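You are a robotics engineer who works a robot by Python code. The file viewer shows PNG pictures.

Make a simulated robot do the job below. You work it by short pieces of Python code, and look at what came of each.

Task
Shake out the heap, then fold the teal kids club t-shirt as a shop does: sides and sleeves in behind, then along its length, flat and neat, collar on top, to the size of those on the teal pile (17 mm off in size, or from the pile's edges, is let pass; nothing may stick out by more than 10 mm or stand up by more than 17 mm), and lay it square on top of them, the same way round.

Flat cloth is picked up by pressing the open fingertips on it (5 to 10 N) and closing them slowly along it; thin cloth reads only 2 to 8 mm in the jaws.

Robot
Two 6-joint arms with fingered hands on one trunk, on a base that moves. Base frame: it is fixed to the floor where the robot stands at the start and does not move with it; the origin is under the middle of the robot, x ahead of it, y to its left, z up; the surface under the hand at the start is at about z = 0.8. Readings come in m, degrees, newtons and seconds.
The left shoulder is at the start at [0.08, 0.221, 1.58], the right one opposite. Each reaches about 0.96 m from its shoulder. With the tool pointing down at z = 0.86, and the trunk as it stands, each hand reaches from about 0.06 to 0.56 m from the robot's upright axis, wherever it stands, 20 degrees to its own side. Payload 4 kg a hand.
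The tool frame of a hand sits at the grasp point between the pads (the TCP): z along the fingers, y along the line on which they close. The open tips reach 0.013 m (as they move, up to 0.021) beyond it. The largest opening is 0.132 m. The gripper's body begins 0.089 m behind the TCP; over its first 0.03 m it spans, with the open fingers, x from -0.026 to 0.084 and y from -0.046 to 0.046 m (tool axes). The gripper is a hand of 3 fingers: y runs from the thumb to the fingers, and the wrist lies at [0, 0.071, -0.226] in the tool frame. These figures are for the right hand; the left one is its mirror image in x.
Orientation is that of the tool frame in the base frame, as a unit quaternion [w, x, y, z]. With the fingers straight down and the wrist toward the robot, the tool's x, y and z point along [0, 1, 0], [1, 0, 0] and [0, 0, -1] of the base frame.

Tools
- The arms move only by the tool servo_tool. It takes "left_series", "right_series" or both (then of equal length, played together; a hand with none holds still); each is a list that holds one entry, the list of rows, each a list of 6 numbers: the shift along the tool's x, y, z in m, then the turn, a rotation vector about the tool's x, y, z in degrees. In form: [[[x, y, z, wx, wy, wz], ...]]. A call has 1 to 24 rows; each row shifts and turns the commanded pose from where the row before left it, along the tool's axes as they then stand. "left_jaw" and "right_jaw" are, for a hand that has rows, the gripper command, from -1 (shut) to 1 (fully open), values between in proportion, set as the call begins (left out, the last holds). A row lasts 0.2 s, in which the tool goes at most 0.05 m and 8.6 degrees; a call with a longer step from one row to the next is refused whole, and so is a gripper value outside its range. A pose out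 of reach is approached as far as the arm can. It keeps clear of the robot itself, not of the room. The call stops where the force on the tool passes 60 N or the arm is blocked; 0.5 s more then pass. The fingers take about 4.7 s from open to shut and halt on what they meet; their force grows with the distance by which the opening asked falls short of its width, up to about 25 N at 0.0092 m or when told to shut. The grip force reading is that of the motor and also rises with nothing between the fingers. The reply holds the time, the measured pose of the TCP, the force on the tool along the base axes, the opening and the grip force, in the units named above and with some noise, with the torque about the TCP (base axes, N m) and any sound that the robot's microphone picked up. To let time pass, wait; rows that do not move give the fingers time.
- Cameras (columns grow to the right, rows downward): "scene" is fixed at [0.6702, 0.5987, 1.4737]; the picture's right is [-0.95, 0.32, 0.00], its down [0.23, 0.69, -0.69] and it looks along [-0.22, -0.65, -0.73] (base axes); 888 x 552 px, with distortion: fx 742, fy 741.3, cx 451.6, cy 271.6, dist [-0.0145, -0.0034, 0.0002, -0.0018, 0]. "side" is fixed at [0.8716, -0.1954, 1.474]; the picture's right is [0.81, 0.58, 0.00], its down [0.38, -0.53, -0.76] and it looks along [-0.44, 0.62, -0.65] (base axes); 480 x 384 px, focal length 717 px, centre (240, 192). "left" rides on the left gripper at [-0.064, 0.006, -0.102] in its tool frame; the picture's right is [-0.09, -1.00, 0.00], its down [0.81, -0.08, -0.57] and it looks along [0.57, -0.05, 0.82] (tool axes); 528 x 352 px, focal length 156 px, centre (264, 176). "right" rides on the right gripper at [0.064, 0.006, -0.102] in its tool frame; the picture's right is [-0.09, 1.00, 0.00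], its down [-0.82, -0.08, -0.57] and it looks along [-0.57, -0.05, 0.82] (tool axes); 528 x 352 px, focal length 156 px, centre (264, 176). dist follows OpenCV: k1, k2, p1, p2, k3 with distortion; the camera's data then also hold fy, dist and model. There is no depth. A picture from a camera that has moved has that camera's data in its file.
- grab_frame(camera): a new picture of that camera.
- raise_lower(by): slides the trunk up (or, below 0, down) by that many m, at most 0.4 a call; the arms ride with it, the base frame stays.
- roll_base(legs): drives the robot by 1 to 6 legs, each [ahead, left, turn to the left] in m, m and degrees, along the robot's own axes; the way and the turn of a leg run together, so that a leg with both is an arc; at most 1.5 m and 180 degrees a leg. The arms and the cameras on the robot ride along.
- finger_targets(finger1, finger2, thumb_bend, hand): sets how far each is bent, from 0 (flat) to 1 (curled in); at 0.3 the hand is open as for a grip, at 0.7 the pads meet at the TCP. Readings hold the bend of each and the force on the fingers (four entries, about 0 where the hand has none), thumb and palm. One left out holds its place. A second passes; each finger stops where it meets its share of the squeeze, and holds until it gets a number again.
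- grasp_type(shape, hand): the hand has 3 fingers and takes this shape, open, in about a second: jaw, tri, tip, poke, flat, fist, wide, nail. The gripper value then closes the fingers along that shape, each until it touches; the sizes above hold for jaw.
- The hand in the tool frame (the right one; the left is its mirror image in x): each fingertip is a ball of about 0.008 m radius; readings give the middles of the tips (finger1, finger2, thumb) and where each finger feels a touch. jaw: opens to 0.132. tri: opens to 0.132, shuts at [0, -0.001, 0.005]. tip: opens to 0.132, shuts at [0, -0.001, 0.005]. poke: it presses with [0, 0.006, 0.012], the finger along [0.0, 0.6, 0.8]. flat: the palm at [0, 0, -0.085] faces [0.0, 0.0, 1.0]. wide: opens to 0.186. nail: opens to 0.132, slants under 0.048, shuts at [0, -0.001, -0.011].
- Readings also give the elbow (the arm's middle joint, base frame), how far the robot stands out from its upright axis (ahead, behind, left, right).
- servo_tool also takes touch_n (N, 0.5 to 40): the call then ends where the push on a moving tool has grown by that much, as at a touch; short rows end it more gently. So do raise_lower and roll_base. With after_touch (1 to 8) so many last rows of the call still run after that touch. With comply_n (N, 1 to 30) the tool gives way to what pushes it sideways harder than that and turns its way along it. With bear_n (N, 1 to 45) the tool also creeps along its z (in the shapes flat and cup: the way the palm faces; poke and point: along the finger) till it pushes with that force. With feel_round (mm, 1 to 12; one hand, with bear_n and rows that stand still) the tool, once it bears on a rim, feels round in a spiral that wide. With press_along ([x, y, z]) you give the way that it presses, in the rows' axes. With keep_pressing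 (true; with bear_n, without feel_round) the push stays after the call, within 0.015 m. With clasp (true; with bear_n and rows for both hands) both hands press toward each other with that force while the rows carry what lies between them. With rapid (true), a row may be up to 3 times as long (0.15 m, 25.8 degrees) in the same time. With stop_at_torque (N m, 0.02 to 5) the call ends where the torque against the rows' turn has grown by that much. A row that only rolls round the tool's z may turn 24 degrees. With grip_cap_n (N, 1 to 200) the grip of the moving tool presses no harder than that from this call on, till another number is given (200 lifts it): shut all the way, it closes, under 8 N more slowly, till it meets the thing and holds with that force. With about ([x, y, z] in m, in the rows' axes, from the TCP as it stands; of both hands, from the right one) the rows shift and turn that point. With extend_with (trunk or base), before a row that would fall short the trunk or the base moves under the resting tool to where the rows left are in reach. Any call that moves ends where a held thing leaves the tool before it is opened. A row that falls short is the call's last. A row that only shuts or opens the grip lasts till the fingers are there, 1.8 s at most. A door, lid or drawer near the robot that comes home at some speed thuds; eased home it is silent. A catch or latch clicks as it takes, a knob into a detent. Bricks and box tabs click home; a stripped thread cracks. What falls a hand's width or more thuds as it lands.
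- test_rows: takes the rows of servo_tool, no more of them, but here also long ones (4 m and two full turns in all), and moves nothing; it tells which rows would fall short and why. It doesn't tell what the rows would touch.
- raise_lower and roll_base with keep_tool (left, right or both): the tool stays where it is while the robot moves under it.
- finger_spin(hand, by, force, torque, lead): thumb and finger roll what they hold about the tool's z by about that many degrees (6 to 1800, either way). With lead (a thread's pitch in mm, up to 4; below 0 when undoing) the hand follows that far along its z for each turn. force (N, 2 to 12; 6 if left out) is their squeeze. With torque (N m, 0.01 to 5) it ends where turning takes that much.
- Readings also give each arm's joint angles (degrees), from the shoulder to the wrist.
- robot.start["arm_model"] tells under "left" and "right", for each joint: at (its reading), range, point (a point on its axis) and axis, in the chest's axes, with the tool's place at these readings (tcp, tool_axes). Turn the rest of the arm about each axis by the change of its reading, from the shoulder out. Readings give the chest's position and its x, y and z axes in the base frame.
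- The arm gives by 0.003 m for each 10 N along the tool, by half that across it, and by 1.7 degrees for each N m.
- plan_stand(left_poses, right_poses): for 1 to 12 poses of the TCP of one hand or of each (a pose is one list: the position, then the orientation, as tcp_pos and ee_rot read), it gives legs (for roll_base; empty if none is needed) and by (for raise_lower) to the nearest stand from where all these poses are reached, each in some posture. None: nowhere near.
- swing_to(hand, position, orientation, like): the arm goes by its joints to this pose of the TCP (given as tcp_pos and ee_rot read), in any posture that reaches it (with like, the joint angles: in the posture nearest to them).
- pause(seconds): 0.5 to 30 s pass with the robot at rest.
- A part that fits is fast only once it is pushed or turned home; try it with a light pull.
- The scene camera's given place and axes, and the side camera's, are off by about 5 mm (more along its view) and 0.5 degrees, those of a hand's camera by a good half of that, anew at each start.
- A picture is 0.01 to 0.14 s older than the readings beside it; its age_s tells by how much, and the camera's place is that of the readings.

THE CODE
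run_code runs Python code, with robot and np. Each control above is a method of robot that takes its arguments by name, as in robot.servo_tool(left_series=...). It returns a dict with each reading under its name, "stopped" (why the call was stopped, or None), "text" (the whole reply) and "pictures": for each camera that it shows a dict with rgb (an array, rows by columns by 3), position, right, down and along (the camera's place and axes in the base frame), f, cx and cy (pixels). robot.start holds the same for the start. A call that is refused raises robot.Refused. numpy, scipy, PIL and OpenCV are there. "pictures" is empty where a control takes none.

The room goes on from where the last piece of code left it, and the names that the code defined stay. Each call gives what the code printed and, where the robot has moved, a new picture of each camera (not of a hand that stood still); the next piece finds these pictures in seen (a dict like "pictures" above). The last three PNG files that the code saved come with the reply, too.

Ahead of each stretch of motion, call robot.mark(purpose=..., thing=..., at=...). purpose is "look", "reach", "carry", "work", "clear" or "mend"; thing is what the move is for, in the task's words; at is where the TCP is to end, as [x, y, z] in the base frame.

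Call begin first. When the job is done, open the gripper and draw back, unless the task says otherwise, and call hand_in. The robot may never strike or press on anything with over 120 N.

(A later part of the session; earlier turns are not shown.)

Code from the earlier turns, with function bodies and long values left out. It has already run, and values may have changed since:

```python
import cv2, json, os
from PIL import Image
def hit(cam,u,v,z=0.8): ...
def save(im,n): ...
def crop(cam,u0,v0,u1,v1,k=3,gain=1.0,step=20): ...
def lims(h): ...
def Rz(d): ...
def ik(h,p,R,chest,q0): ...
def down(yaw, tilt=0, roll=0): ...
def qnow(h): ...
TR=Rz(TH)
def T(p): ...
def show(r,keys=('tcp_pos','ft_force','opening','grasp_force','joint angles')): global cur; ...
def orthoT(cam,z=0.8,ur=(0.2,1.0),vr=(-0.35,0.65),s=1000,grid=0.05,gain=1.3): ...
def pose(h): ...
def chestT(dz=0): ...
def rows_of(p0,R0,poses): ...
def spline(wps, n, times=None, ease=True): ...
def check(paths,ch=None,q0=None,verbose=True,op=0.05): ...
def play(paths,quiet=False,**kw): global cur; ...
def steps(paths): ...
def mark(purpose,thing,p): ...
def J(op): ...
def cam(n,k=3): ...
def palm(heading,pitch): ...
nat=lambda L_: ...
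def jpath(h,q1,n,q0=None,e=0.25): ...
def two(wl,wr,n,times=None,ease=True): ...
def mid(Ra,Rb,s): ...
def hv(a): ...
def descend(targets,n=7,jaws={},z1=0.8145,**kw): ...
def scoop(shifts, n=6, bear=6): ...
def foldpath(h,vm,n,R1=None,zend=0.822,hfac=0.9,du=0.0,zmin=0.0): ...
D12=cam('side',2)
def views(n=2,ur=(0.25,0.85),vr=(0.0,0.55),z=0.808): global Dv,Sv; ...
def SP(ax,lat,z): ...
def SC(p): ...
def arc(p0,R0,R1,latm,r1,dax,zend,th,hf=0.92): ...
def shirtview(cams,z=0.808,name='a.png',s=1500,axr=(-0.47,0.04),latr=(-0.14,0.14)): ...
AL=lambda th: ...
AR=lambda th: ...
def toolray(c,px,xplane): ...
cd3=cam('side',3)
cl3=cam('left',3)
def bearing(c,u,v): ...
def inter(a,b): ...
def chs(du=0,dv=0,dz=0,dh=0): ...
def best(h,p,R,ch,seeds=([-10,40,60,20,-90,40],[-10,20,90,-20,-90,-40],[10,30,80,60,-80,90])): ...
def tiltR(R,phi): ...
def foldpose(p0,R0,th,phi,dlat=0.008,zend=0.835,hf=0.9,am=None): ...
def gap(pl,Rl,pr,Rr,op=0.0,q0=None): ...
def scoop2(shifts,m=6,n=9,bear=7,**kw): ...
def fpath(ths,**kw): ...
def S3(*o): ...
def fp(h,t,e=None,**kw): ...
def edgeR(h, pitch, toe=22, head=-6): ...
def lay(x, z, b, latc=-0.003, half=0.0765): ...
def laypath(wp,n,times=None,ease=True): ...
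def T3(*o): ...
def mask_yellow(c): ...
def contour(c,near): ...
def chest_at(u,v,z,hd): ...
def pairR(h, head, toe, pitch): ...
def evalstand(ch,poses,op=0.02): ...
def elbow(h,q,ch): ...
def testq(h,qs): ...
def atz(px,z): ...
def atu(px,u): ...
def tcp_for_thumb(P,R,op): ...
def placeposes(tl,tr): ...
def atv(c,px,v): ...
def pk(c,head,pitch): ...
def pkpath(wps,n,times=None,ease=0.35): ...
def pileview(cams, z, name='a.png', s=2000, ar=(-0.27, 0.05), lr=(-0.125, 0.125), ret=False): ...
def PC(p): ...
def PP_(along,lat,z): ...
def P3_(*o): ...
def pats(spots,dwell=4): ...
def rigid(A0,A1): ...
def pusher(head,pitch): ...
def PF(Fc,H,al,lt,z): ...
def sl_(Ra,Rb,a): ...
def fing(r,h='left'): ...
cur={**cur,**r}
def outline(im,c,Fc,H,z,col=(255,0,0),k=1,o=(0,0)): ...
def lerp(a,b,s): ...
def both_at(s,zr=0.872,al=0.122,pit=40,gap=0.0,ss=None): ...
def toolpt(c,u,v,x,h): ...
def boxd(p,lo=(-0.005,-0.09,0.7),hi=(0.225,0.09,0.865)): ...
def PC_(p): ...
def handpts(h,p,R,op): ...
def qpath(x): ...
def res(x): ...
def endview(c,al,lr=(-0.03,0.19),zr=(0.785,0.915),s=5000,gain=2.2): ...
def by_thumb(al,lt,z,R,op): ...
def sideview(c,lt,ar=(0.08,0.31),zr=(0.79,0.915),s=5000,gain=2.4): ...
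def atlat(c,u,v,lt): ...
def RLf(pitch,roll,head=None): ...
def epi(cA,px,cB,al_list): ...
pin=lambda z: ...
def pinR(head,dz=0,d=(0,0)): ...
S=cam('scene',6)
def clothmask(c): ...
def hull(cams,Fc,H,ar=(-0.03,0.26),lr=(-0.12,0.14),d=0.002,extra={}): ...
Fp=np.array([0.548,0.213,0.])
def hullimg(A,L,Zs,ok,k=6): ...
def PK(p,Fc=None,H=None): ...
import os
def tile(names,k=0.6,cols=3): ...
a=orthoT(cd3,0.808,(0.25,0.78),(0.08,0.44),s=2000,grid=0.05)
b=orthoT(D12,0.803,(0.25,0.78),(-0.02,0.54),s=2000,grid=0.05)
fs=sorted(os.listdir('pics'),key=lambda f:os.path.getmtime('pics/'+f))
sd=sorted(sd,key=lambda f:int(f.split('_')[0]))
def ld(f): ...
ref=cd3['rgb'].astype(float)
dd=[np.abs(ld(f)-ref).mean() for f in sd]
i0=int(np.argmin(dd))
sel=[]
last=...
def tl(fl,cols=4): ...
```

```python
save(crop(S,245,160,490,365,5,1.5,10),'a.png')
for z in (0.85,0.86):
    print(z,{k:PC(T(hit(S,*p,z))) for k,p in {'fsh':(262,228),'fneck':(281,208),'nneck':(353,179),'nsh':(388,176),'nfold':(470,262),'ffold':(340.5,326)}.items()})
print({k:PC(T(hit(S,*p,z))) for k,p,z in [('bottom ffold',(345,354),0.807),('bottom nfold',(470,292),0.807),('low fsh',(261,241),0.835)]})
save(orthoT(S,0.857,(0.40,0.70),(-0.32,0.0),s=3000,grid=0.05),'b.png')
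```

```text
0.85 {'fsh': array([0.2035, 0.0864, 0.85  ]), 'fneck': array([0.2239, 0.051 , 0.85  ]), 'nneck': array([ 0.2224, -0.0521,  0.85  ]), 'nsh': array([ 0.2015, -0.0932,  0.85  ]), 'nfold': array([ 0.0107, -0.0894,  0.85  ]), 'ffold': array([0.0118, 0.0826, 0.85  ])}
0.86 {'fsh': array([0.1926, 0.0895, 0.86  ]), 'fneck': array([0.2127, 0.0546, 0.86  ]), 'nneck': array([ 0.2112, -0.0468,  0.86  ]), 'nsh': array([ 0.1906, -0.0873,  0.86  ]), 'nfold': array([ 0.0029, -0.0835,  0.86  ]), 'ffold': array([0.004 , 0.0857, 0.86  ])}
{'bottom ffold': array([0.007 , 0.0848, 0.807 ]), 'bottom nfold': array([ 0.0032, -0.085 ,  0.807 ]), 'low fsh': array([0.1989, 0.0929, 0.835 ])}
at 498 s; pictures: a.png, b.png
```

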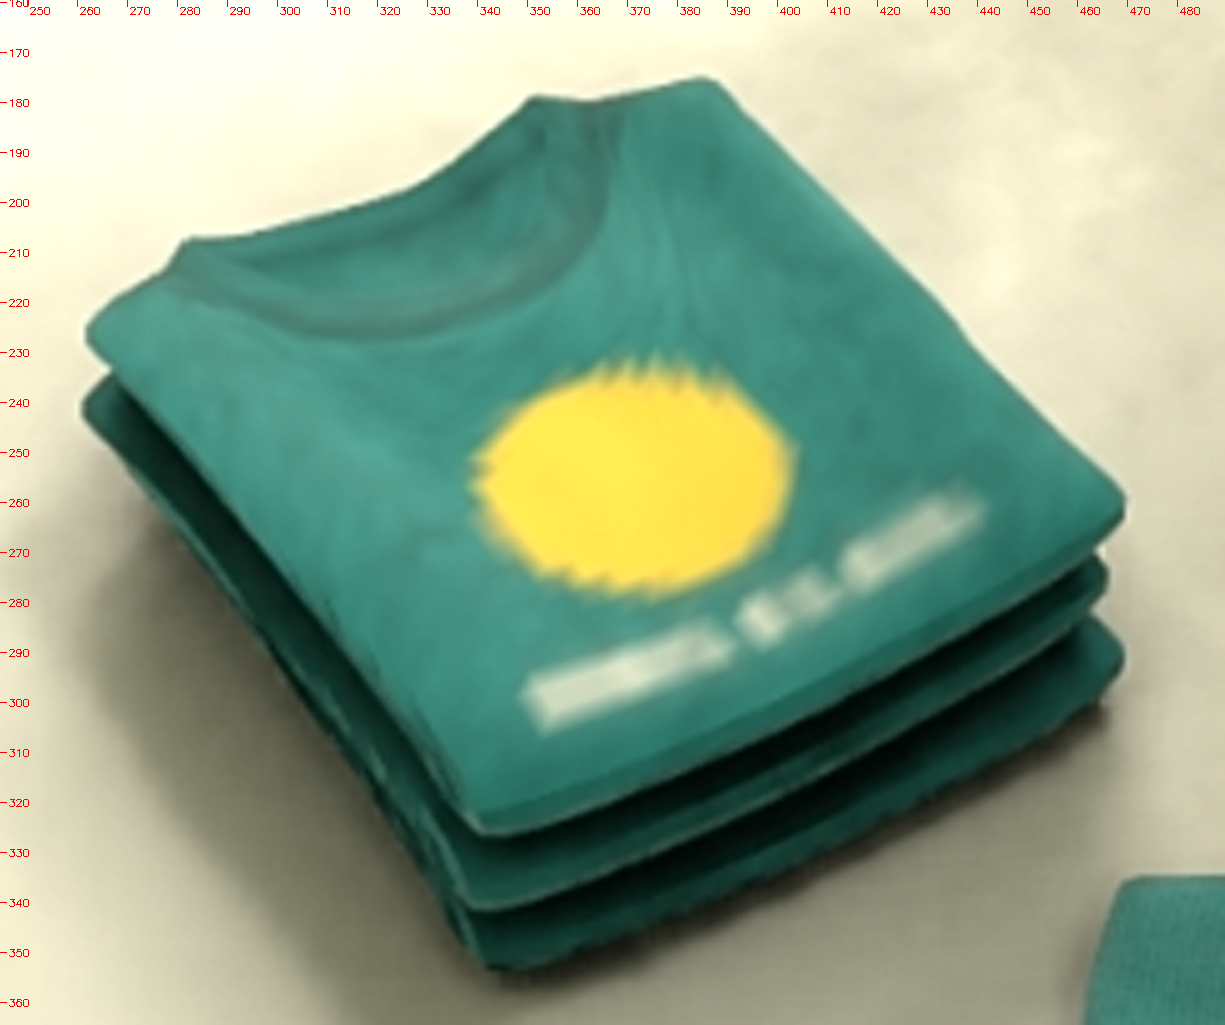

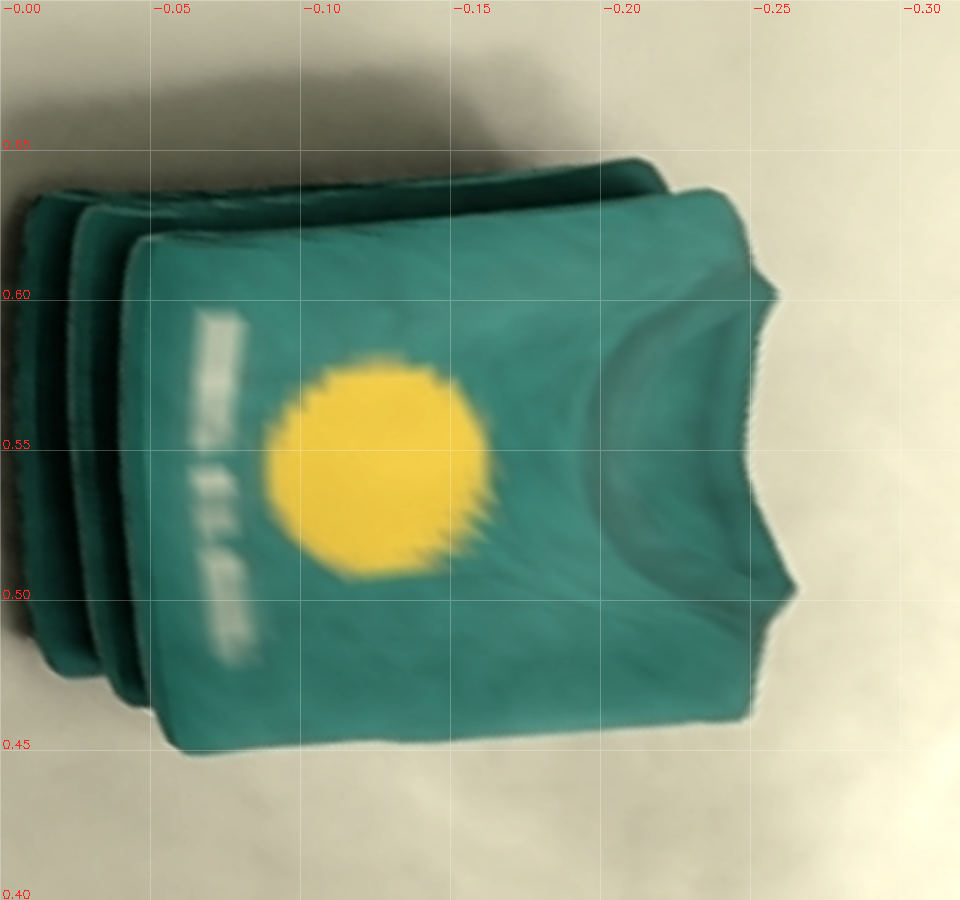

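```python
import json
js=sorted([f for f in fs if f.endswith('json')],key=lambda f:int(f.split('_')[0]))
print(open('pics/'+js[100]).read()[:600])
def toolpose(h,c):
    sx=1 if h=='right' else -1
    Rt=np.array([[-0.09,1.0*sx,0.0],[-0.82*sx,-0.08,-0.57],[-0.57*sx,-0.05,0.82]])
    Rw=np.array([c['right'],c['down'],c['along']])
    U,_,Vt=np.linalg.svd(Rw.T@Rt); R=U@Vt
    p=np.array(c['position'])-R@np.array([0.064*sx,0.006,-0.102])
    return T(p),TR.T@R
last={}
for f in js:
    n=int(f.split('_')[0]); h=f.split('_')[1][:-5]
    if h in('left','right') and 495<=n<=700:
        c=json.load(open('pics/'+f)); p,R=toolpose(h,c)
        if h not in last or np.linalg.norm(p-last[h])>0.002:
            print(n,h,p.round(3),'z',R[:,2].round(2),'y',R[:,1].round(2),'yhead %.0f'%np.degrees(np.arctan2(R[1,1],R[0,1])))
        last[h]=p
```

```text
{"position": [0.6702, 0.5987, 1.4737], "right": [-0.947, 0.3212, 0.0], "down": [0.2333, 0.6877, -0.6875], "along": [-0.2209, -0.6511, -0.7261], "f": 742.0, "cx": 451.6, "cy": 271.6, "fy": 741.3, "dist": [-0.0145, -0.0034, 0.0002, -0.0018, 0], "model": "radial", "age_s": 0.065}
504 left [0.579 0.294 0.876] z [ 0.13 -0.01 -0.99] y [0.84 0.53 0.1 ] yhead 32
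507 right [0.544 0.123 0.876] z [ 0.13 -0.01 -0.99] y [ 0.71 -0.69  0.1 ] yhead -44
519 left [0.78  0.298 0.876] z [ 0.13 -0.01 -0.99] y [0.84 0.53 0.1 ] yhead 32
522 right [0.745 0.126 0.875] z [ 0.13 -0.01 -0.99] y [ 0.71 -0.69  0.1 ] yhead -44
527 left [0.782 0.286 0.817] z [-0.    0.01 -1.  ] y [ 0.85  0.53 -0.  ] yhead 32
529 right [0.742 0.131 0.818] z [-0.01 -0.   -1.  ] y [ 0.72 -0.69 -0.  ] yhead -44
533 left [0.771 0.28  0.816] z [-0.    0.01 -1.  ] y [0.85 0.53 0.  ] yhead 32
535 right [0.733 0.139 0.816] z [-0. -0. -1.] y [ 0.72 -0.69 -0.  ] yhead -44
539 left [0.75  0.283 0.898] z [ 0.3  -0.03 -0.95] y [0.81 0.54 0.24] yhead 33
539 right [0.716 0.141 0.89 ] z [ 0.29 -0.04 -0.96] y [ 0.69 -0.69  0.23] yhead -45
554 left [0.774 0.28  0.816] z [-0.05 -0.03 -1.  ] y [ 0.79  0.61 -0.06] yhead 38
556 right [0.733 0.138 0.816] z [-0.04  0.04 -1.  ] y [ 0.64 -0.77 -0.05] yhead -50
560 left [0.762 0.27  0.815] z [-0.05 -0.03 -1.  ] y [ 0.79  0.61 -0.06] yhead 38
562 right [0.723 0.151 0.816] z [-0.04  0.04 -1.  ] y [ 0.64 -0.77 -0.05] yhead -50
566 left [0.734 0.274 0.907] z [ 0.23 -0.13 -0.97] y [0.79 0.61 0.1 ] yhead 38
566 right [0.699 0.155 0.897] z [ 0.25  0.08 -0.96] y [ 0.64 -0.76  0.1 ] yhead -50
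581 left [0.607 0.306 1.01 ] z [ 0.59 -0.17 -0.79] y [0.69 0.61 0.39] yhead 41
581 right [0.586 0.154 0.988] z [ 0.62  0.04 -0.78] y [ 0.54 -0.75  0.39] yhead -54
591 left [0.611 0.299 1.009] z [ 0.6  -0.18 -0.78] y [0.7  0.6  0.39] yhead 41
594 right [0.588 0.148 0.987] z [ 0.63  0.03 -0.78] y [ 0.53 -0.75  0.39] yhead -55
606 left [0.353 0.336 0.868] z [ 0.72 -0.18 -0.67] y [0.61 0.62 0.49] yhead 45
609 right [0.362 0.181 0.865] z [ 0.75  0.03 -0.66] y [ 0.46 -0.74  0.49] yhead -58
619 left [0.61  0.309 0.998] z [ 0.72 -0.19 -0.66] y [0.61 0.62 0.49] yhead 46
619 right [0.593 0.157 0.972] z [ 0.75  0.03 -0.66] y [ 0.46 -0.74  0.49] yhead -58
643 left [0.401 0.331 0.899] z [ 0.72 -0.18 -0.67] y [0.61 0.62 0.49] yhead 45
645 right [0.395 0.178 0.876] z [ 0.75  0.03 -0.66] y [ 0.46 -0.74  0.49] yhead -58
656 left [0.336 0.338 0.834] z [ 0.73 -0.18 -0.66] y [0.61 0.62 0.5 ] yhead 45
658 right [0.345 0.183 0.834] z [ 0.75  0.03 -0.66] y [ 0.46 -0.74  0.49] yhead -58
677 left [0.328 0.338 0.836] z [ 0.72 -0.19 -0.67] y [0.61 0.62 0.49] yhead 45
680 right [0.337 0.184 0.837] z [ 0.75  0.03 -0.66] y [ 0.46 -0.74  0.49] yhead -58
692 left [0.279 0.355 0.881] z [ 0.72 -0.19 -0.67] y [0.61 0.62 0.49] yhead 45
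695 right [0.286 0.177 0.881] z [ 0.75  0.03 -0.66] y [ 0.46 -0.74  0.49] yhead -58
at 498 s; pictures: none, as the robot has not moved
```

```python
print(lims('left'),lims('right'))
def chAt(u,v,z,hd=0): return np.array([u,v,z]),Rz(hd)
def tryp(h,p,R,ch,q0=None):
    q,e=ik(h,np.array(p,float),R,ch,qnow(h) if q0 is None else q0); return q,e
vc=0.19
for bu in (-0.05,-0.10,-0.15):
  for cz in (1.451,1.36):
    ch=chAt(bu,vc,cz); print('base',bu,cz)
    for nm,h,p,R in [('now','right',*pose('right')),('bar0','right',(0.513,0.17,0.82),palm(66,29)),('bar1','right',(0.35,0.185,0.82),palm(21,29)),
        ('edgeR','right',(0.222,vc-0.07,0.80),pairR('right',0,40,25)),('edgeL','left',(0.215,vc+0.07,0.80),pairR('left',0,-40,25)),
        ('farR','right',(0.63,vc-0.07,0.83),pairR('right',0,40,95)),('farL','left',(0.63,vc+0.07,0.83),pairR('left',0,-40,95))]:
        q,e=tryp(h,p,R,ch,np.array([-20,-20,0,90,0,-60,0.]) if h=='right' else np.array([20,20,0,90,0,-60,0.])); print('  ',nm,q.round(),round(e,4),elbow(h,q,ch))
```

```text
(array([-107.,  -66.,    2., -164., -115., -172.]), array([107., 124., 147., 164., 115., 172.])) (array([-107.,  -66.,    2., -164., -115., -172.]), array([107., 124., 147., 164., 115., 172.]))
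base -0.05 1.451
Traceback (most recent call last):
  File "code252", line 12, in <module>
    q,e=tryp(h,p,R,ch,np.array([-20,-20,0,90,0,-60,0.]) if h=='right' else np.array([20,20,0,90,0,-60,0.])); print('  ',nm,q.round(),round(e,4),elbow(h,q,ch))
        ~~~~^^^^^^^^^^^^^^^^^^^^^^^^^^^^^^^^^^^^^^^^^^^^^^^^^^^^^^^^^^^^^^^^^^^^^^^^^^^^^^^^^^^^^^^^^^^^^^^
  File "code252", line 4, in tryp
    q,e=ik(h,np.array(p,float),R,ch,qnow(h) if q0 is None else q0); return q,e
        ~~^^^^^^^^^^^^^^^^^^^^^^^^^^^^^^^^^^^^^^^^^^^^^^^^^^^^^^^^
  File "code6", line 28, in ik
    s=least_squares(f,np.clip(q0,lo+.01,hi-.01),bounds=(lo,hi),x_scale=50,max_nfev=60)
                      ~~~~~~~^^^^^^^^^^^^^^^^^^
ValueError: operands could not be broadcast together with shapes (7,) (6,) (6,)
at 498 s; pictures: none, as the robot has not moved
```

```python
print(qnow('left'),qnow('right'))
seed={'right':np.array([-40,0,100,0,-80,0.]),'left':np.array([-20,20,100,0,-60,0.])}
for bu in (-0.05,-0.10,-0.15):
  for cz in (1.451,1.36):
    ch=chAt(bu,vc,cz); print('base',bu,cz)
    for nm,h,p,R in [('now','right',*pose('right')),('bar0','right',(0.513,0.17,0.82),palm(66,29)),('bar1','right',(0.35,0.185,0.82),palm(21,29)),
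        ('edgeR','right',(0.222,vc-0.07,0.80),pairR('right',0,40,25)),('edgeL','left',(0.215,vc+0.07,0.80),pairR('left',0,-40,25)),
        ('farR','right',(0.63,vc-0.07,0.83),pairR('right',0,40,95)),('farL','left',(0.63,vc+0.07,0.83),pairR('left',0,-40,95))]:
        q,e=tryp(h,p,R,ch,seed[h]); print('  ',nm,q.round(),round(e,4),elbow(h,q,ch))
```

```text
[  28.7   33.1   61.9   13.3 -102.1 -117.1] [-51.5  -1.4 107.5   0.  -90.7   0.8]
base -0.05 1.451
   now [ -7. -17. 122.  11. -94. -42.] 0.0 [ 0.004 -0.23  -0.37 ]
   bar0 [ -7.   9.  71.  19. -70. -64.] 0.0 [ 0.169 -0.21  -0.365]
   bar1 [-43. -21. 101.  -9. -61.  25.] 0.0 [ 0.004 -0.287 -0.364]
   edgeR [ -5. -40. 100.  39. -48. -51.] 0.0 [-0.133 -0.241 -0.314]
   edgeL [ -5. -40. 100.  40. -48. -52.] 0.0 [-0.138  0.237 -0.31 ]
   farR [ -1.  50.  12.  32. -96. -13.] 0.07 [ 0.386 -0.215 -0.211]
   farL [ -1.  50.  12.  32. -96. -13.] 0.0701 [ 0.386  0.214 -0.211]
base -0.05 1.36
   now [  -7.  -12.  134.   11. -110.  -38.] 0.0 [ 0.033 -0.227 -0.374]
   bar0 [ -7.   7.  89.  18. -85. -59.] 0.0 [ 0.155 -0.212 -0.368]
   bar1 [-43. -23. 118.  -8. -75.  22.] 0.0 [-0.005 -0.296 -0.361]
   edgeR [ -5. -46. 119.  33. -58. -42.] 0.0 [-0.169 -0.245 -0.287]
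   edgeL [ -4. -47. 119.  34. -57. -43.] 0.0 [-0.175  0.239 -0.282]
   farR [  -1.   56.   12.   34. -108.  -11.] 0.039 [ 0.407 -0.218 -0.177]
   farL [  -1.   56.   12.   34. -108.  -11.] 0.0391 [ 0.407  0.217 -0.176]
base -0.1 1.451
   now [ -6.  -9. 115.  11. -95. -42.] 0.0 [ 0.054 -0.224 -0.376]
   bar0 [ -6.  18.  59.  20. -67. -66.] 0.0 [ 0.224 -0.205 -0.345]
   bar1 [-35. -15.  96.  -6. -61.  16.] 0.0 [ 0.027 -0.257 -0.372]
   edgeR [ -3. -33.  98.  37. -52. -50.] 0.0 [-0.098 -0.231 -0.335]
   edgeL [ -3. -34.  98.  38. -52. -51.] 0.0 [-0.103  0.228 -0.332]
   farR [ -2.  51.  12.  32. -91. -11.] 0.0983 [ 0.391 -0.213 -0.203]
   farL [ -1.  51.  12.  32. -91. -11.] 0.0984 [ 0.391  0.212 -0.203]
base -0.1 1.36
   now [  -6.   -5.  126.   12. -111.  -39.] 0.0 [ 0.084 -0.221 -0.377]
   bar0 [ -6.  14.  79.  18. -83. -60.] 0.0 [ 0.205 -0.207 -0.353]
   bar1 [-35. -17. 113.  -5. -76.  15.] 0.0 [ 0.018 -0.263 -0.37 ]
   edgeR [ -3. -39. 117.  32. -63. -41.] 0.0 [-0.131 -0.233 -0.316]
   edgeL [ -2. -40. 117.  33. -63. -42.] 0.0 [-0.137  0.229 -0.311]
   farR [  -1.   57.   12.   34. -103.   -9.] 0.0681 [ 0.411 -0.217 -0.169]
   farL [  -1.   57.   12.   34. -103.   -9.] 0.0682 [ 0.411  0.215 -0.168]
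base -0.15 1.451
   now [ -5.  -1. 107.  11. -95. -43.] 0.0 [ 0.104 -0.219 -0.376]
   bar0 [ -6.  29.  41.  21. -61. -69.] 0.0 [ 0.289 -0.2   -0.309]
   bar1 [-30.  -9.  91.  -4. -62.  10.] 0.0 [ 0.059 -0.231 -0.376]
   edgeR [ -2. -27.  95.  36. -56. -48.] 0.0 [-0.058 -0.227 -0.353]
   edgeL [ -2. -28.  95.  36. -55. -49.] 0.0 [-0.064  0.224 -0.35 ]
   farR [ -2.  53.  12.  33. -87. -10.] 0.1276 [ 0.396 -0.211 -0.197]
   farL [ -2.  53.  12.  33. -87. -10.] 0.1277 [ 0.396  0.21  -0.196]
base -0.15 1.36
   now [  -5.    3.  118.   12. -110.  -40.] 0.0 [ 0.131 -0.217 -0.372]
   bar0 [ -6.  23.  66.  18. -79. -62.] 0.0 [ 0.257 -0.203 -0.329]
   bar1 [-30. -10. 108.  -3. -77.   9.] 0.0 [ 0.05  -0.236 -0.376]
   edgeR [ -2. -32. 114.  31. -67. -39.] 0.0 [-0.088 -0.228 -0.34 ]
   edgeL [ -2. -33. 114.  32. -67. -40.] 0.0 [-0.095  0.225 -0.336]
   farR [ -1.  59.  12.  34. -97.  -8.] 0.0979 [ 0.415 -0.215 -0.162]
   farL [ -1.  59.  12.  34. -97.  -8.] 0.098 [ 0.415  0.214 -0.162]
at 498 s; pictures: none, as the robot has not moved
```

```python
for toe in (50,60):
 for bu in (-0.03,0.01):
  for cz in (1.451,1.38):
    ch=chAt(bu,vc,cz); print('toe',toe,'base',bu,cz); q=seed['right']
    for nm,h,p,R in [('pre','right',(0.195,vc-0.14,0.81),pairR('right',0,toe,15)),('edgeR','right',(0.222,vc-0.07,0.80),pairR('right',0,toe,15)),('apex','right',(0.42,vc-0.07,1.0),pairR('right',0,toe,60)),
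        ('farR','right',(0.615,vc-0.07,0.83),pairR('right',0,toe,90)),('pinch','right',(0.61,vc-0.07,0.815),down(-50,-3))]:
        q,e=tryp(h,p,R,ch,q); print('  ',nm,q.round(),round(e,4),elbow(h,q,ch))
```

```text
toe 50 base -0.03 1.451
   pre [  74.  -35.   94.   27.  -92. -125.] 0.0 [ 0.024 -0.048 -0.33 ]
   edgeR [ 22. -38.  93.  49. -61. -93.] 0.0 [-0.111 -0.148 -0.319]
   apex [   2.   -7.  114.   44. -115.  -13.] 0.0318 [ 0.07  -0.221 -0.377]
   farR [  1.  47.  12.  37. -97. -23.] 0.0511 [ 0.375 -0.228 -0.227]
   pinch [ -8.  50.  12.  35. -85.  48.] 0.0197 [ 0.383 -0.176 -0.211]
toe 50 base -0.03 1.38
   pre [  73.  -40.  110.   28. -101. -121.] 0.0 [ 0.015 -0.018 -0.311]
   edgeR [ 21. -44. 109.  45. -67. -85.] 0.0 [-0.143 -0.136 -0.295]
   apex [   2.   -8.  124.   48. -115.   -4.] 0.0548 [ 0.063 -0.221 -0.377]
   farR [   2.   52.   12.   38. -107.  -22.] 0.0246 [ 0.392 -0.231 -0.202]
   pinch [ -8.  60.   2.  35. -89.  49.] 0.0033 [ 0.415 -0.173 -0.153]
toe 50 base 0.01 1.451
   pre [  98.  -35.   94.   13.  -99. -145.] 0.0 [ 0.101 -0.04  -0.329]
   edgeR [  57.  -42.   94.   36.  -78. -118.] 0.0 [-0.045 -0.037 -0.305]
   apex [   2.  -13.  120.   43. -115.  -13.] 0.0314 [ 0.029 -0.22  -0.374]
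   farR [   2.   45.   12.   36. -101.  -25.] 0.0303 [ 0.369 -0.23  -0.235]
   pinch [ -9.  54.   2.  36. -83.  45.] 0.0006 [ 0.396 -0.173 -0.191]
toe 50 base 0.01 1.38
   pre [  98.  -41.  110.   14. -109. -143.] 0.0 [ 0.105 -0.009 -0.309]
   edgeR [  56.  -49.  110.   36.  -85. -112.] 0.0 [-0.067 -0.009 -0.277]
   apex [   1.  -14.  131.   47. -115.   -4.] 0.054 [ 0.021 -0.22  -0.373]
   farR [   2.   50.   12.   37. -110.  -24.] 0.0029 [ 0.387 -0.233 -0.21 ]
   pinch [ -9.  59.   2.  36. -93.  50.] 0.026 [ 0.412 -0.171 -0.16 ]
toe 60 base -0.03 1.451
   pre [  63.  -30.   91.   29.  -95. -123.] 0.0 [ 0.006 -0.086 -0.345]
   edgeR [  27.  -33.   90.   45.  -73. -101.] 0.0 [-0.076 -0.144 -0.336]
   apex [   5.   -5.  108.   50. -115.  -21.] 0.0368 [ 0.079 -0.222 -0.377]
   farR [  3.  45.  12.  42. -98. -29.] 0.0642 [ 0.368 -0.239 -0.235]
   pinch [ -8.  50.  12.  35. -85.  48.] 0.0197 [ 0.383 -0.176 -0.211]
toe 60 base -0.03 1.38
   pre [  63.  -35.  107.   30. -104. -118.] 0.0 [-0.009 -0.058 -0.329]
   edgeR [ 27. -39. 106.  44. -81. -94.] 0.0 [-0.107 -0.128 -0.317]
   apex [   5.   -7.  119.   56. -115.  -11.] 0.0574 [ 0.07  -0.221 -0.377]
   farR [   4.   50.   12.   43. -107.  -27.] 0.0366 [ 0.385 -0.242 -0.212]
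   pinch [ -8.  60.   2.  35. -89.  49.] 0.0033 [ 0.415 -0.173 -0.153]
toe 60 base 0.01 1.451
   pre [  81.  -31.   91.   18. -100. -138.] 0.0 [ 0.05  -0.062 -0.34 ]
   edgeR [  44.  -37.   91.   39.  -81. -114.] 0.0 [-0.063 -0.087 -0.324]
   apex [   6.  -12.  114.   50. -115.  -21.] 0.0377 [ 0.037 -0.218 -0.375]
   farR [   4.   44.   12.   41. -101.  -31.] 0.0439 [ 0.361 -0.241 -0.244]
   pinch [ -9.  54.   2.  36. -83.  45.] 0.0006 [ 0.396 -0.173 -0.191]
toe 60 base 0.01 1.38
   pre [  81.  -37.  107.   19. -110. -135.] 0.0 [ 0.045 -0.03  -0.323]
   edgeR [  44.  -43.  107.   38.  -88. -108.] 0.0 [-0.089 -0.063 -0.3  ]
   apex [   5.  -13.  125.   55. -115.  -11.] 0.058 [ 0.028 -0.218 -0.374]
   farR [   4.   48.   12.   42. -111.  -30.] 0.0154 [ 0.379 -0.244 -0.221]
   pinch [ -9.  59.   2.  36. -93.  50.] 0.026 [ 0.412 -0.171 -0.16 ]
at 498 s; pictures: none, as the robot has not moved
```

```python
toe=40
for cz in (1.451,1.50):
    print(cz); q=seed['right']
    for nm,bu,p,R in [('pre',-0.11,(0.18,vc-0.12,0.81),pairR('right',0,toe,15)),('edgeR',-0.11,(0.222,vc-0.07,0.80),pairR('right',0,toe,15)),('apex0',-0.11,(0.33,vc-0.07,0.97),pairR('right',0,toe,42)),
        ('mid',0.07,(0.57,vc-0.07,0.92),pairR('right',0,toe,62)),('farR',0.07,(0.615,vc-0.07,0.83),pairR('right',0,toe,85)),('pinch',0.07,(0.61,vc-0.07,0.815),down(-50,-3)),('sleeve',0.07,(0.52,vc,0.83),down(-50,-3))]:
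        ch=chAt(bu,vc,cz); q,e=tryp('right',p,R,ch,q); print('  ',nm,q.round(),round(e,4),elbow('right',q,ch))
# slide by the left hand from the present stand
cen0=Fp+0.095*hv(226)+0.005*hv(-44)
def barpose(c,hd,z): return (np.array([c[0],c[1],0])+0.0375*hv(hd)+[0,0,z],palm(hd,29))
cen1=np.array([0.2385+0.165-0.095,vc-0.005,0])
ch=chestT(); q=qnow('left')
for p,R in [barpose(cen0,12,0.87),barpose(cen0,12,0.82),barpose(cen1,-33,0.82)]:
    q,e=ik('left',p,R,ch,q); print(p.round(3),q.round(),round(e,4),elbow('left',q,ch))
ch=chAt(-0.11,vc,1.451); q,e=ik('left',*barpose(cen1,-33,0.87),ch,q); print(q.round(),e,elbow('left',q,ch))
```

```text
1.451
   pre [ 34. -37.  97.  45. -64. -92.] 0.0 [-0.088 -0.113 -0.322]
   edgeR [ -3. -33.  93.  45. -41. -62.] 0.0 [-0.095 -0.232 -0.336]
   apex0 [  -1.  -14.  120.   30. -103.  -19.] 0.0 [ 0.02  -0.223 -0.373]
   mid [  -1.    4.   97.   33. -115.  -11.] 0.0016 [ 0.137 -0.221 -0.372]
   farR [  -1.   27.   47.   33. -113.  -14.] 0.0 [ 0.281 -0.219 -0.315]
   pinch [ -10.   25.   56.   37. -103.   61.] 0.0 [ 0.266 -0.189 -0.323]
   sleeve [ -20.   12.   77.   41. -103.   75.] 0.0 [ 0.183 -0.182 -0.359]
1.5
   pre [ 34. -32.  84.  48. -59. -98.] 0.0 [-0.064 -0.128 -0.338]
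   edgeR [ -3. -28.  80.  53. -36. -72.] 0.0 [-0.065 -0.23  -0.35 ]
   apex0 [ -1. -15. 113.  30. -96. -23.] 0.0 [ 0.015 -0.223 -0.372]
   mid [  -1.    4.   89.   32. -109.  -16.] 0.0 [ 0.138 -0.221 -0.371]
   farR [ -1.  38.  17.  30. -97. -24.] 0.0 [ 0.338 -0.218 -0.269]
   pinch [-10.  30.  39.  36. -93.  54.] 0.0 [ 0.292 -0.185 -0.306]
   sleeve [-20.  14.  67.  40. -96.  69.] 0.0 [ 0.193 -0.178 -0.355]
[0.522 0.149 0.87 ] [ -7. -11. 102.  -7. -71.  21.] 0.0 [ 0.04   0.224 -0.375]
[0.522 0.149 0.82 ] [ -7. -10.  92.  -8. -63.  22.] 0.0 [ 0.049  0.223 -0.375]
[0.34  0.165 0.82 ] [ 35. -29. 106.  21. -70. -73.] 0.0 [-0.047  0.134 -0.346]
[-33. -15. 104.  -0. -69.   0.] 4.164018274739566e-12 [ 0.028  0.252 -0.372]
at 498 s; pictures: none, as the robot has not moved
```

```python
Lw=(np.array([0.30,0.385,0.95]),pairR('left',0,-40,25))
pl=spline([pose('left'),Lw],9); steps({'left':pl}); Q=check({'left':pl})
for s in np.linspace(0,1,5):
    ch=chAt(-0.018+s*(-0.092),-0.065+s*0.255,1.451)
    ql,el=ik('left',*Lw,ch,Q['left'][-1]); qr,er=ik('right',*pose('right'),ch,qnow('right'))
    print(ql.round(),round(el,4),elbow('left',ql,ch),qr.round(),round(er,4),elbow('right',qr,ch))
print(robot.test_rows(left_series=[rows_of(*pose('left'),pl)])['text'])
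print({k:v for k,v in cur.items() if 'base' in k or 'chest' in k or 'stand' in k})
```

```text
left 9 max step 0.0433 8.88
left maxerr 0.0201 at 8 qmin [  31.   -1.   65.   15. -115. -115.] qmax [  74.   30.   97.   28. -104.  -98.] maxdq 7.0 end [  74.   -1.   97.   28. -115.  -98.]
arm gap [0.135 2.    0.    4.   ]
[  73.   -0.   97.   28. -115.  -98.] 0.0195 [ 0.086  0.254 -0.375] [-51.  -1. 107.   0. -91.   1.] 0.0 [ 0.095 -0.198 -0.375]
[  66.   -7.  105.   30. -115.  -90.] 0.0085 [ 0.072  0.211 -0.376] [-41.  -6. 112.   3. -91.  -9.] 0.0 [ 0.077 -0.221 -0.377]
[  57.  -13.  111.   32. -112.  -81.] 0.0 [ 0.049  0.18  -0.373] [-30.  -8. 114.   6. -92. -20.] 0.0 [ 0.061 -0.23  -0.376]
[  45.  -19.  115.   33. -105.  -71.] 0.0 [ 0.016  0.161 -0.367] [-17.  -9. 115.   8. -93. -31.] 0.0 [ 0.055 -0.228 -0.376]
[ 30. -22. 118.  34. -96. -59.] 0.0 [-0.015  0.168 -0.362] [ -6.  -8. 113.  11. -95. -43.] 0.0 [ 0.064 -0.223 -0.377]
left hand would fall short: row 6, 7, 8, 9 (row 6: joint 5 at its end (1 is at the shoulder); short by 0.011 m and 2.0 degrees; the last pose is in reach with the trunk moved by 0.05 m; with extend_with the robot looks for a place from which the rows are in reach)
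left fingertips at the last pose, as now bent (base frame): [[0.227, 0.431, 0.985], [0.237, 0.452, 0.98], [0.2, 0.436, 0.913]]
{'stands out': [0.64, 0.29, 0.56, 0.32], 'chest position': [-0.0038, -0.0663, 1.451], 'chest axes': [[0.9791, 0.2035, -0.002], [-0.2035, 0.9791, -0.0012], [0.0018, 0.0016, 1.0]]}
at 498 s; pictures: scene, side
```

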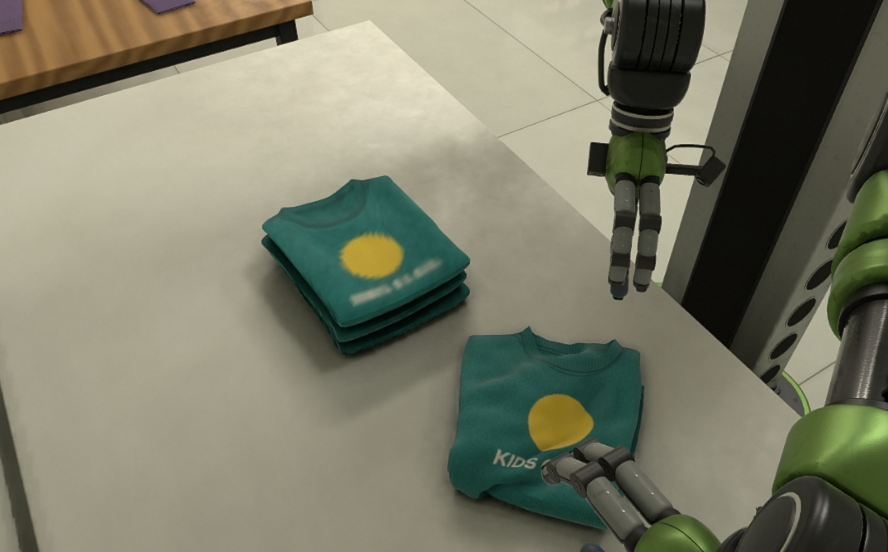

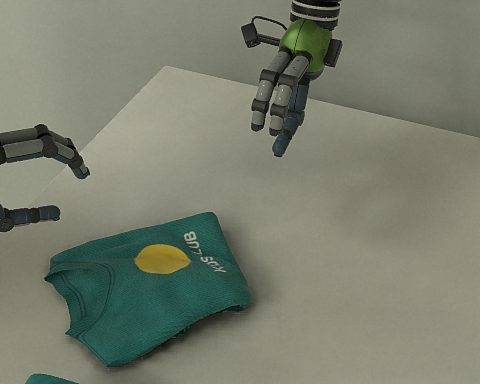

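```python
for LW in [pose('left'),(np.array([0.44,0.33,0.94]),palm(-45,25))]:
  ql=qnow('left')
  for s in np.linspace(0,1,5):
    ch=chAt(-0.018+s*(-0.092),-0.065+s*0.255,1.451)
    ql,el=ik('left',*LW,ch,ql)
    print(ql.round(),round(el,4),elbow('left',ql,ch))
  print()
```

```text
[  28.   34.   59.   13. -101. -117.] 0.0 [ 0.29   0.334 -0.287]
[  21.   33.   61.   14. -100. -110.] 0.0 [ 0.296  0.306 -0.292]
[  15.   34.   60.   15.  -98. -104.] 0.0 [ 0.307  0.281 -0.29 ]
[  8.  36.  57.  15. -95. -98.] 0.0 [ 0.322  0.256 -0.281]
[  2.  40.  50.  15. -90. -93.] 0.0 [ 0.344  0.229 -0.263]

[  49.    2.   98.   25. -101.  -89.] 0.0 [ 0.11   0.259 -0.373]
[ 40.  -2. 102.  25. -97. -81.] 0.0 [ 0.094  0.235 -0.376]
[ 29.  -5. 105.  24. -93. -71.] 0.0 [ 0.081  0.223 -0.376]
[ 18.  -5. 106.  22. -89. -61.] 0.0 [ 0.077  0.221 -0.376]
[  7.  -4. 104.  20. -85. -51.] 0.0 [ 0.086  0.221 -0.376]
at 498 s; pictures: none, as the robot has not moved
```

```python
mark('mend','teal kids club t-shirt',pose('right')[0])
r=robot.roll_base(legs=[[-0.094,0.254,0.5]],keep_tool='both'); show(r); print(chestT(), r['text'][:300])
```

```text
t 503.5 stopped None
  left uvz [0.5731 0.2861 0.9607] {'ft_force': [0.2, -0.1, 0.5], 'opening': 0.0595, 'grasp_force': 0.0, 'joint angles': [1.9, 38.9, 0.0, 51.9, 14.9, -91.5, -92.6]}
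  right uvz [0.3828 0.1132 0.9462] {'ft_force': [2.5, 0.9, 0.5], 'opening': 0.0498, 'grasp_force': 0.1, 'joint angles': [-5.6, -8.0, 0.0, 114.3, 11.0, -95.3, -42.5]}
(array([-0.11080335,  0.19164359,  1.451     ]), array([[ 0.99995283,  0.00298218,  0.00250165],
       [-0.00298218,  0.99995283,  0.00068685],
       [-0.0025    , -0.0007    ,  1.        ]])) time: 503.5
left_tcp_pos: [0.4997, 0.4007, 0.9607]
left_ee_rot: [0.459, 0.883, 0.086, 0.043]
left_ft_force: [0.2, -0.1, 0.5]
left_moment: [0.08, 0.04, 0.03]
left_opening: 0.0595
left_grasp_force: 0.0
left_shape: jaw
left_bend: [0.52, 0.52, 0.52]
left_finger forces: [0.0, 0.1, 0.1, 0.0, 0.0, 0.0]
lef
at 504 s; pictures: scene, side
```

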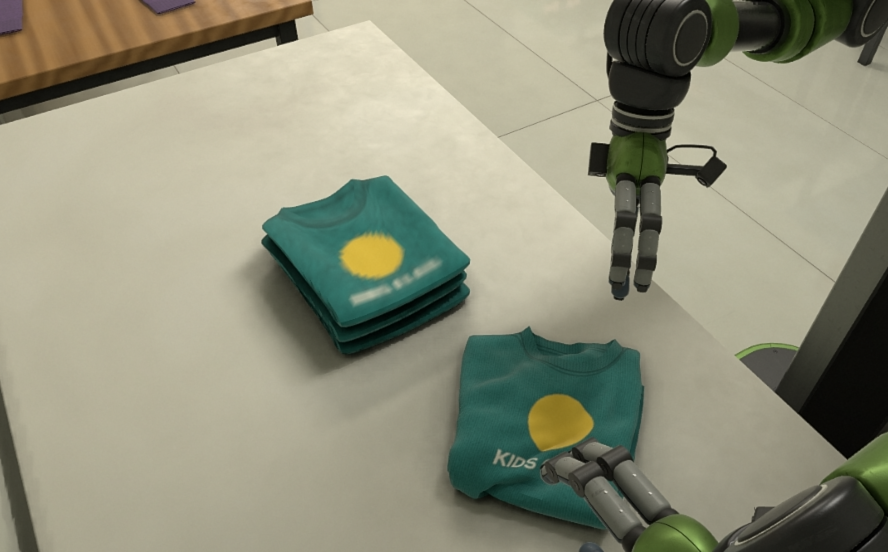

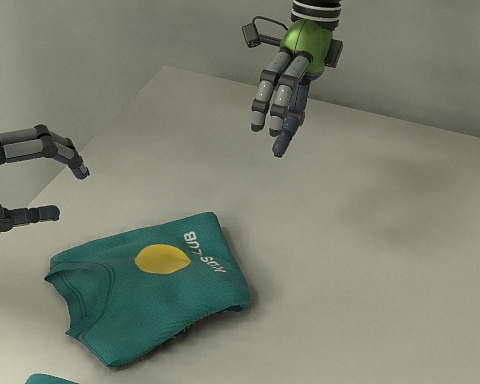

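```python
bh=62
mark('mend','teal kids club t-shirt',barpose(cen0,bh,0.82)[0])
r=robot.grasp_type(shape='flat',hand='right'); show(r)
Lpre=(np.array([0.185,0.36,0.87]),pairR('left',0,-40,15))
P={'left':spline([pose('left'),(np.array([0.40,0.37,0.95]),palm(-60,26)),Lpre],13),'right':spline([pose('right'),(barpose(cen0,bh,0.89)[0]-0.02*hv(40),palm(60,30)),barpose(cen0,bh,0.846)],13)}
steps(P); Q=check(P); print(elbow('left',Q['left'][-1],chestT()))
t=robot.test_rows(**{h+'_series':[rows_of(*pose(h),P[h])] for h in P})['text']; print(t)
```

```text
t 504.4 stopped None
  left uvz [0.5732 0.2854 0.9605] {'ft_force': [0.0, -0.3, 0.1], 'opening': 0.0595, 'grasp_force': 0.1, 'joint angles': [1.9, 38.9, 0.0, 51.9, 14.9, -91.5, -92.5]}
  right uvz [0.3829 0.1126 0.9462] {'ft_force': [2.7, 1.1, 0.1], 'opening': 0.0, 'grasp_force': 0.0, 'joint angles': [-5.6, -8.0, 0.0, 114.3, 11.0, -95.3, -42.5]}
left 13 max step 0.0409 7.11
right 13 max step 0.0178 1.57
left maxerr 0.0000 at 7 qmin [  4. -37.  60.  16. -99. -97.] qmax [ 53.  34. 113.  38. -83. -73.] maxdq 9.2 end [ 53. -37. 108.  38. -84. -97.]
right maxerr 0.0000 at 10 qmin [ -8.  -6.  68.  11. -95. -59.] qmax [ -6.  15. 111.  18. -71. -43.] maxdq 4.7 end [ -8.  15.  68.  18. -71. -59.]
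arm gap [0.148 3.    5.    5.   ]
[-0.041  0.065 -0.323]
left hand would fall short: row 10, 11, 12, 13 (row 10: the arm would meet the robot's body; short by 0.033 m and 4.0 degrees; no clear posture reaches the last pose from here; it does with the base 0.1 m ahead and 0.0 to the left; it does with the tool turned by [-7.0, -13.0, 2.0] degrees about the base axes; with extend_with the robot looks for a place from which the rows are in reach)
left fingertips at the last pose, as now bent (base frame): [[0.113, 0.382, 0.907], [0.124, 0.403, 0.904], [0.098, 0.389, 0.832]]
right fingertips at the last pose, as now bent (base frame): [[0.45, 0.304, 0.858], [0.473, 0.298, 0.858], [0.458, 0.289, 0.862]]
at 504 s; pictures: scene, right, side
```

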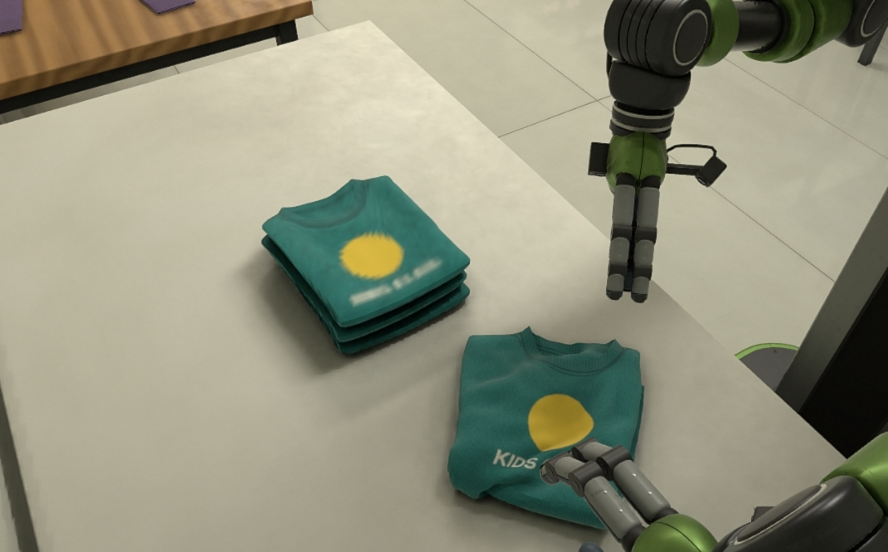

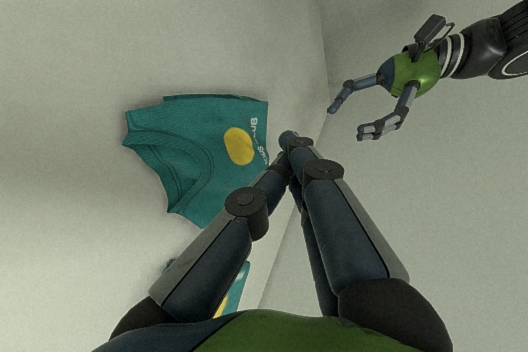

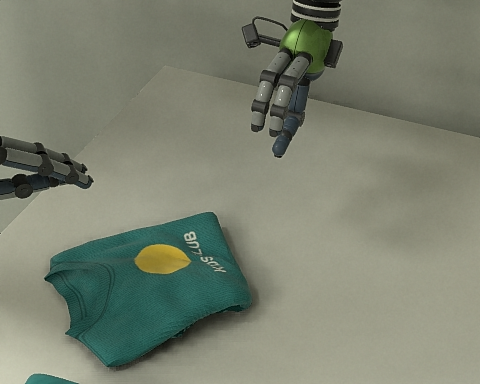

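```python
Lpre=(np.array([0.30,0.335,0.91]),pairR('left',0,-25,18))
P={'left':spline([pose('left'),(np.array([0.44,0.335,0.945]),palm(-58,26)),Lpre],12),'right':spline([pose('right'),(barpose(cen0,bh,0.89)[0]-0.02*hv(40),palm(60,30)),barpose(cen0,bh,0.846)],12)}
steps(P); Q=check(P); print(elbow('left',Q['left'][-1],chestT()))
t=robot.test_rows(**{h+'_series':[rows_of(*pose(h),P[h])] for h in P})['text']; print(t)
if 'short' not in t:
    r=play(P)
    p,R=pose('right')
    r=play({'right':[(p-[0,0,0.004*k],R) for k in range(1,9)]},touch_n=4); fing(r,'right')
```

```text
left 12 max step 0.0309 7.89
right 12 max step 0.0192 1.68
left maxerr 0.0000 at 6 qmin [  3. -33.  59.  16. -96. -89.] qmax [ 11.  34. 117.  26. -60. -37.] maxdq 8.7 end [  7. -33. 117.  26. -60. -37.]
right maxerr 0.0000 at 9 qmin [ -8.  -6.  68.  11. -95. -59.] qmax [ -6.  15. 111.  18. -71. -43.] maxdq 5.0 end [ -8.  15.  68.  18. -71. -59.]
arm gap [0.121 4.    5.    5.   ]
[-0.095  0.198 -0.336]
every row is in reach
left fingertips at the last pose, as now bent (base frame): [[0.235, 0.382, 0.945], [0.241, 0.406, 0.943], [0.214, 0.389, 0.872]]
right fingertips at the last pose, as now bent (base frame): [[0.45, 0.304, 0.857], [0.473, 0.298, 0.857], [0.458, 0.289, 0.862]]
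t 508.4 stopped None
  left uvz [0.2999 0.3366 0.91  ] {'ft_force': [2.0, 0.2, -0.6], 'opening': 0.0595, 'grasp_force': 0.1, 'joint angles': [7.9, -33.2, 0.0, 117.0, 26.3, -60.2, -38.1]}
  right uvz [0.503  0.1742 0.8464] {'ft_force': [2.7, 1.2, 0.0], 'opening': 0.0, 'grasp_force': 0.0, 'joint angles': [-7.7, 14.2, 0.0, 68.9, 17.9, -71.4, -58.4]}
  err left [-0.0001  0.0016  0.    ] 0.5
  err right [-0.0002 -0.0001  0.0004] 0.1
t 510.7 stopped None
  left uvz [0.2998 0.3365 0.91  ] {'ft_force': [2.2, -0.1, -0.6], 'opening': 0.0595, 'grasp_force': 0.1, 'joint angles': [7.9, -33.2, 0.0, 117.0, 26.3, -60.2, -38.1]}
  right uvz [0.5031 0.1747 0.8146] {'ft_force': [2.8, 0.8, 1.2], 'opening': 0.0, 'grasp_force': 0.1, 'joint angles': [-7.7, 16.0, 0.0, 60.9, 18.7, -65.5, -60.5]}
  err right [0.0001 0.0005 0.0002] 0.0
510.7 [0.54, 0.55, 0.0] [[0.0119, 0.0257, 0.0163], [-0.0124, 0.0247, 0.0163], [-0.0007, 0.0239, 0.0014]] [0.0, 0.0, 0.0, 0.0, 0.0, 0.0] 0.0 None
at 511 s; pictures: scene, right, left, side
```

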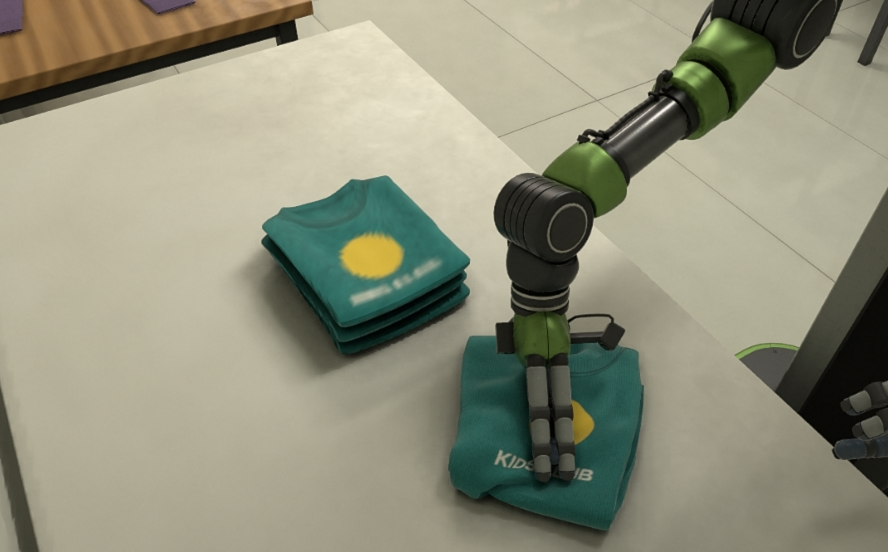

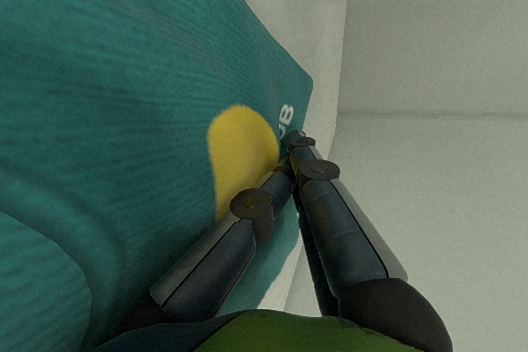

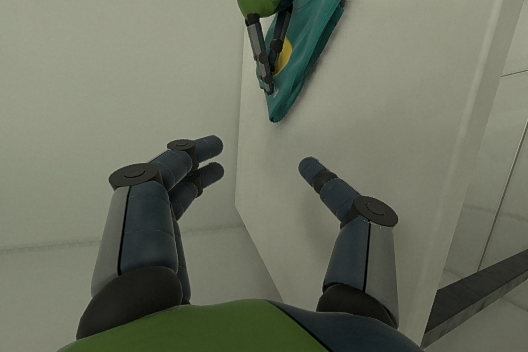

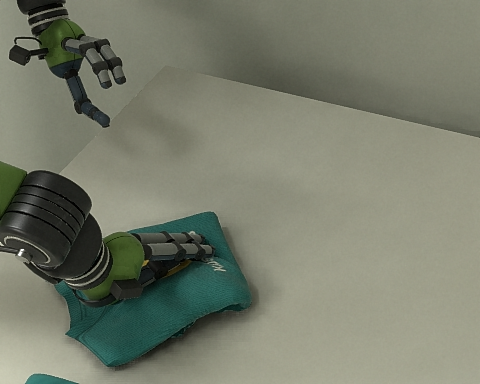

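```python
p,R=pose('right')
r=play({'right':[(p-[0,0,0.002*k],R) for k in range(1,6)]},touch_n=3); fing(r,'right')
```

```text
t 513.4 stopped None
  left uvz [0.2998 0.3365 0.91  ] {'ft_force': [2.1, 0.0, -0.5], 'opening': 0.0595, 'grasp_force': 0.0, 'joint angles': [7.9, -33.2, 0.0, 117.0, 26.3, -60.2, -38.1]}
  right uvz [0.5032 0.1746 0.8041] {'ft_force': [2.9, 0.0, 2.1], 'opening': 0.0, 'grasp_force': 0.1, 'joint angles': [-7.8, 16.8, 0.0, 57.9, 18.9, -63.5, -61.2]}
  err right [ 0.0001 -0.0001 -0.0005] 0.3
513.4 [0.51, 0.53, 0.03] [[0.0121, 0.032, 0.0168], [-0.0119, 0.0304, 0.0155], [0.0001, 0.0305, -0.003]] [0.0, 0.1, 0.0, 0.0, 0.0, 0.0] 0.0 None
at 513 s; pictures: scene, right, side
```

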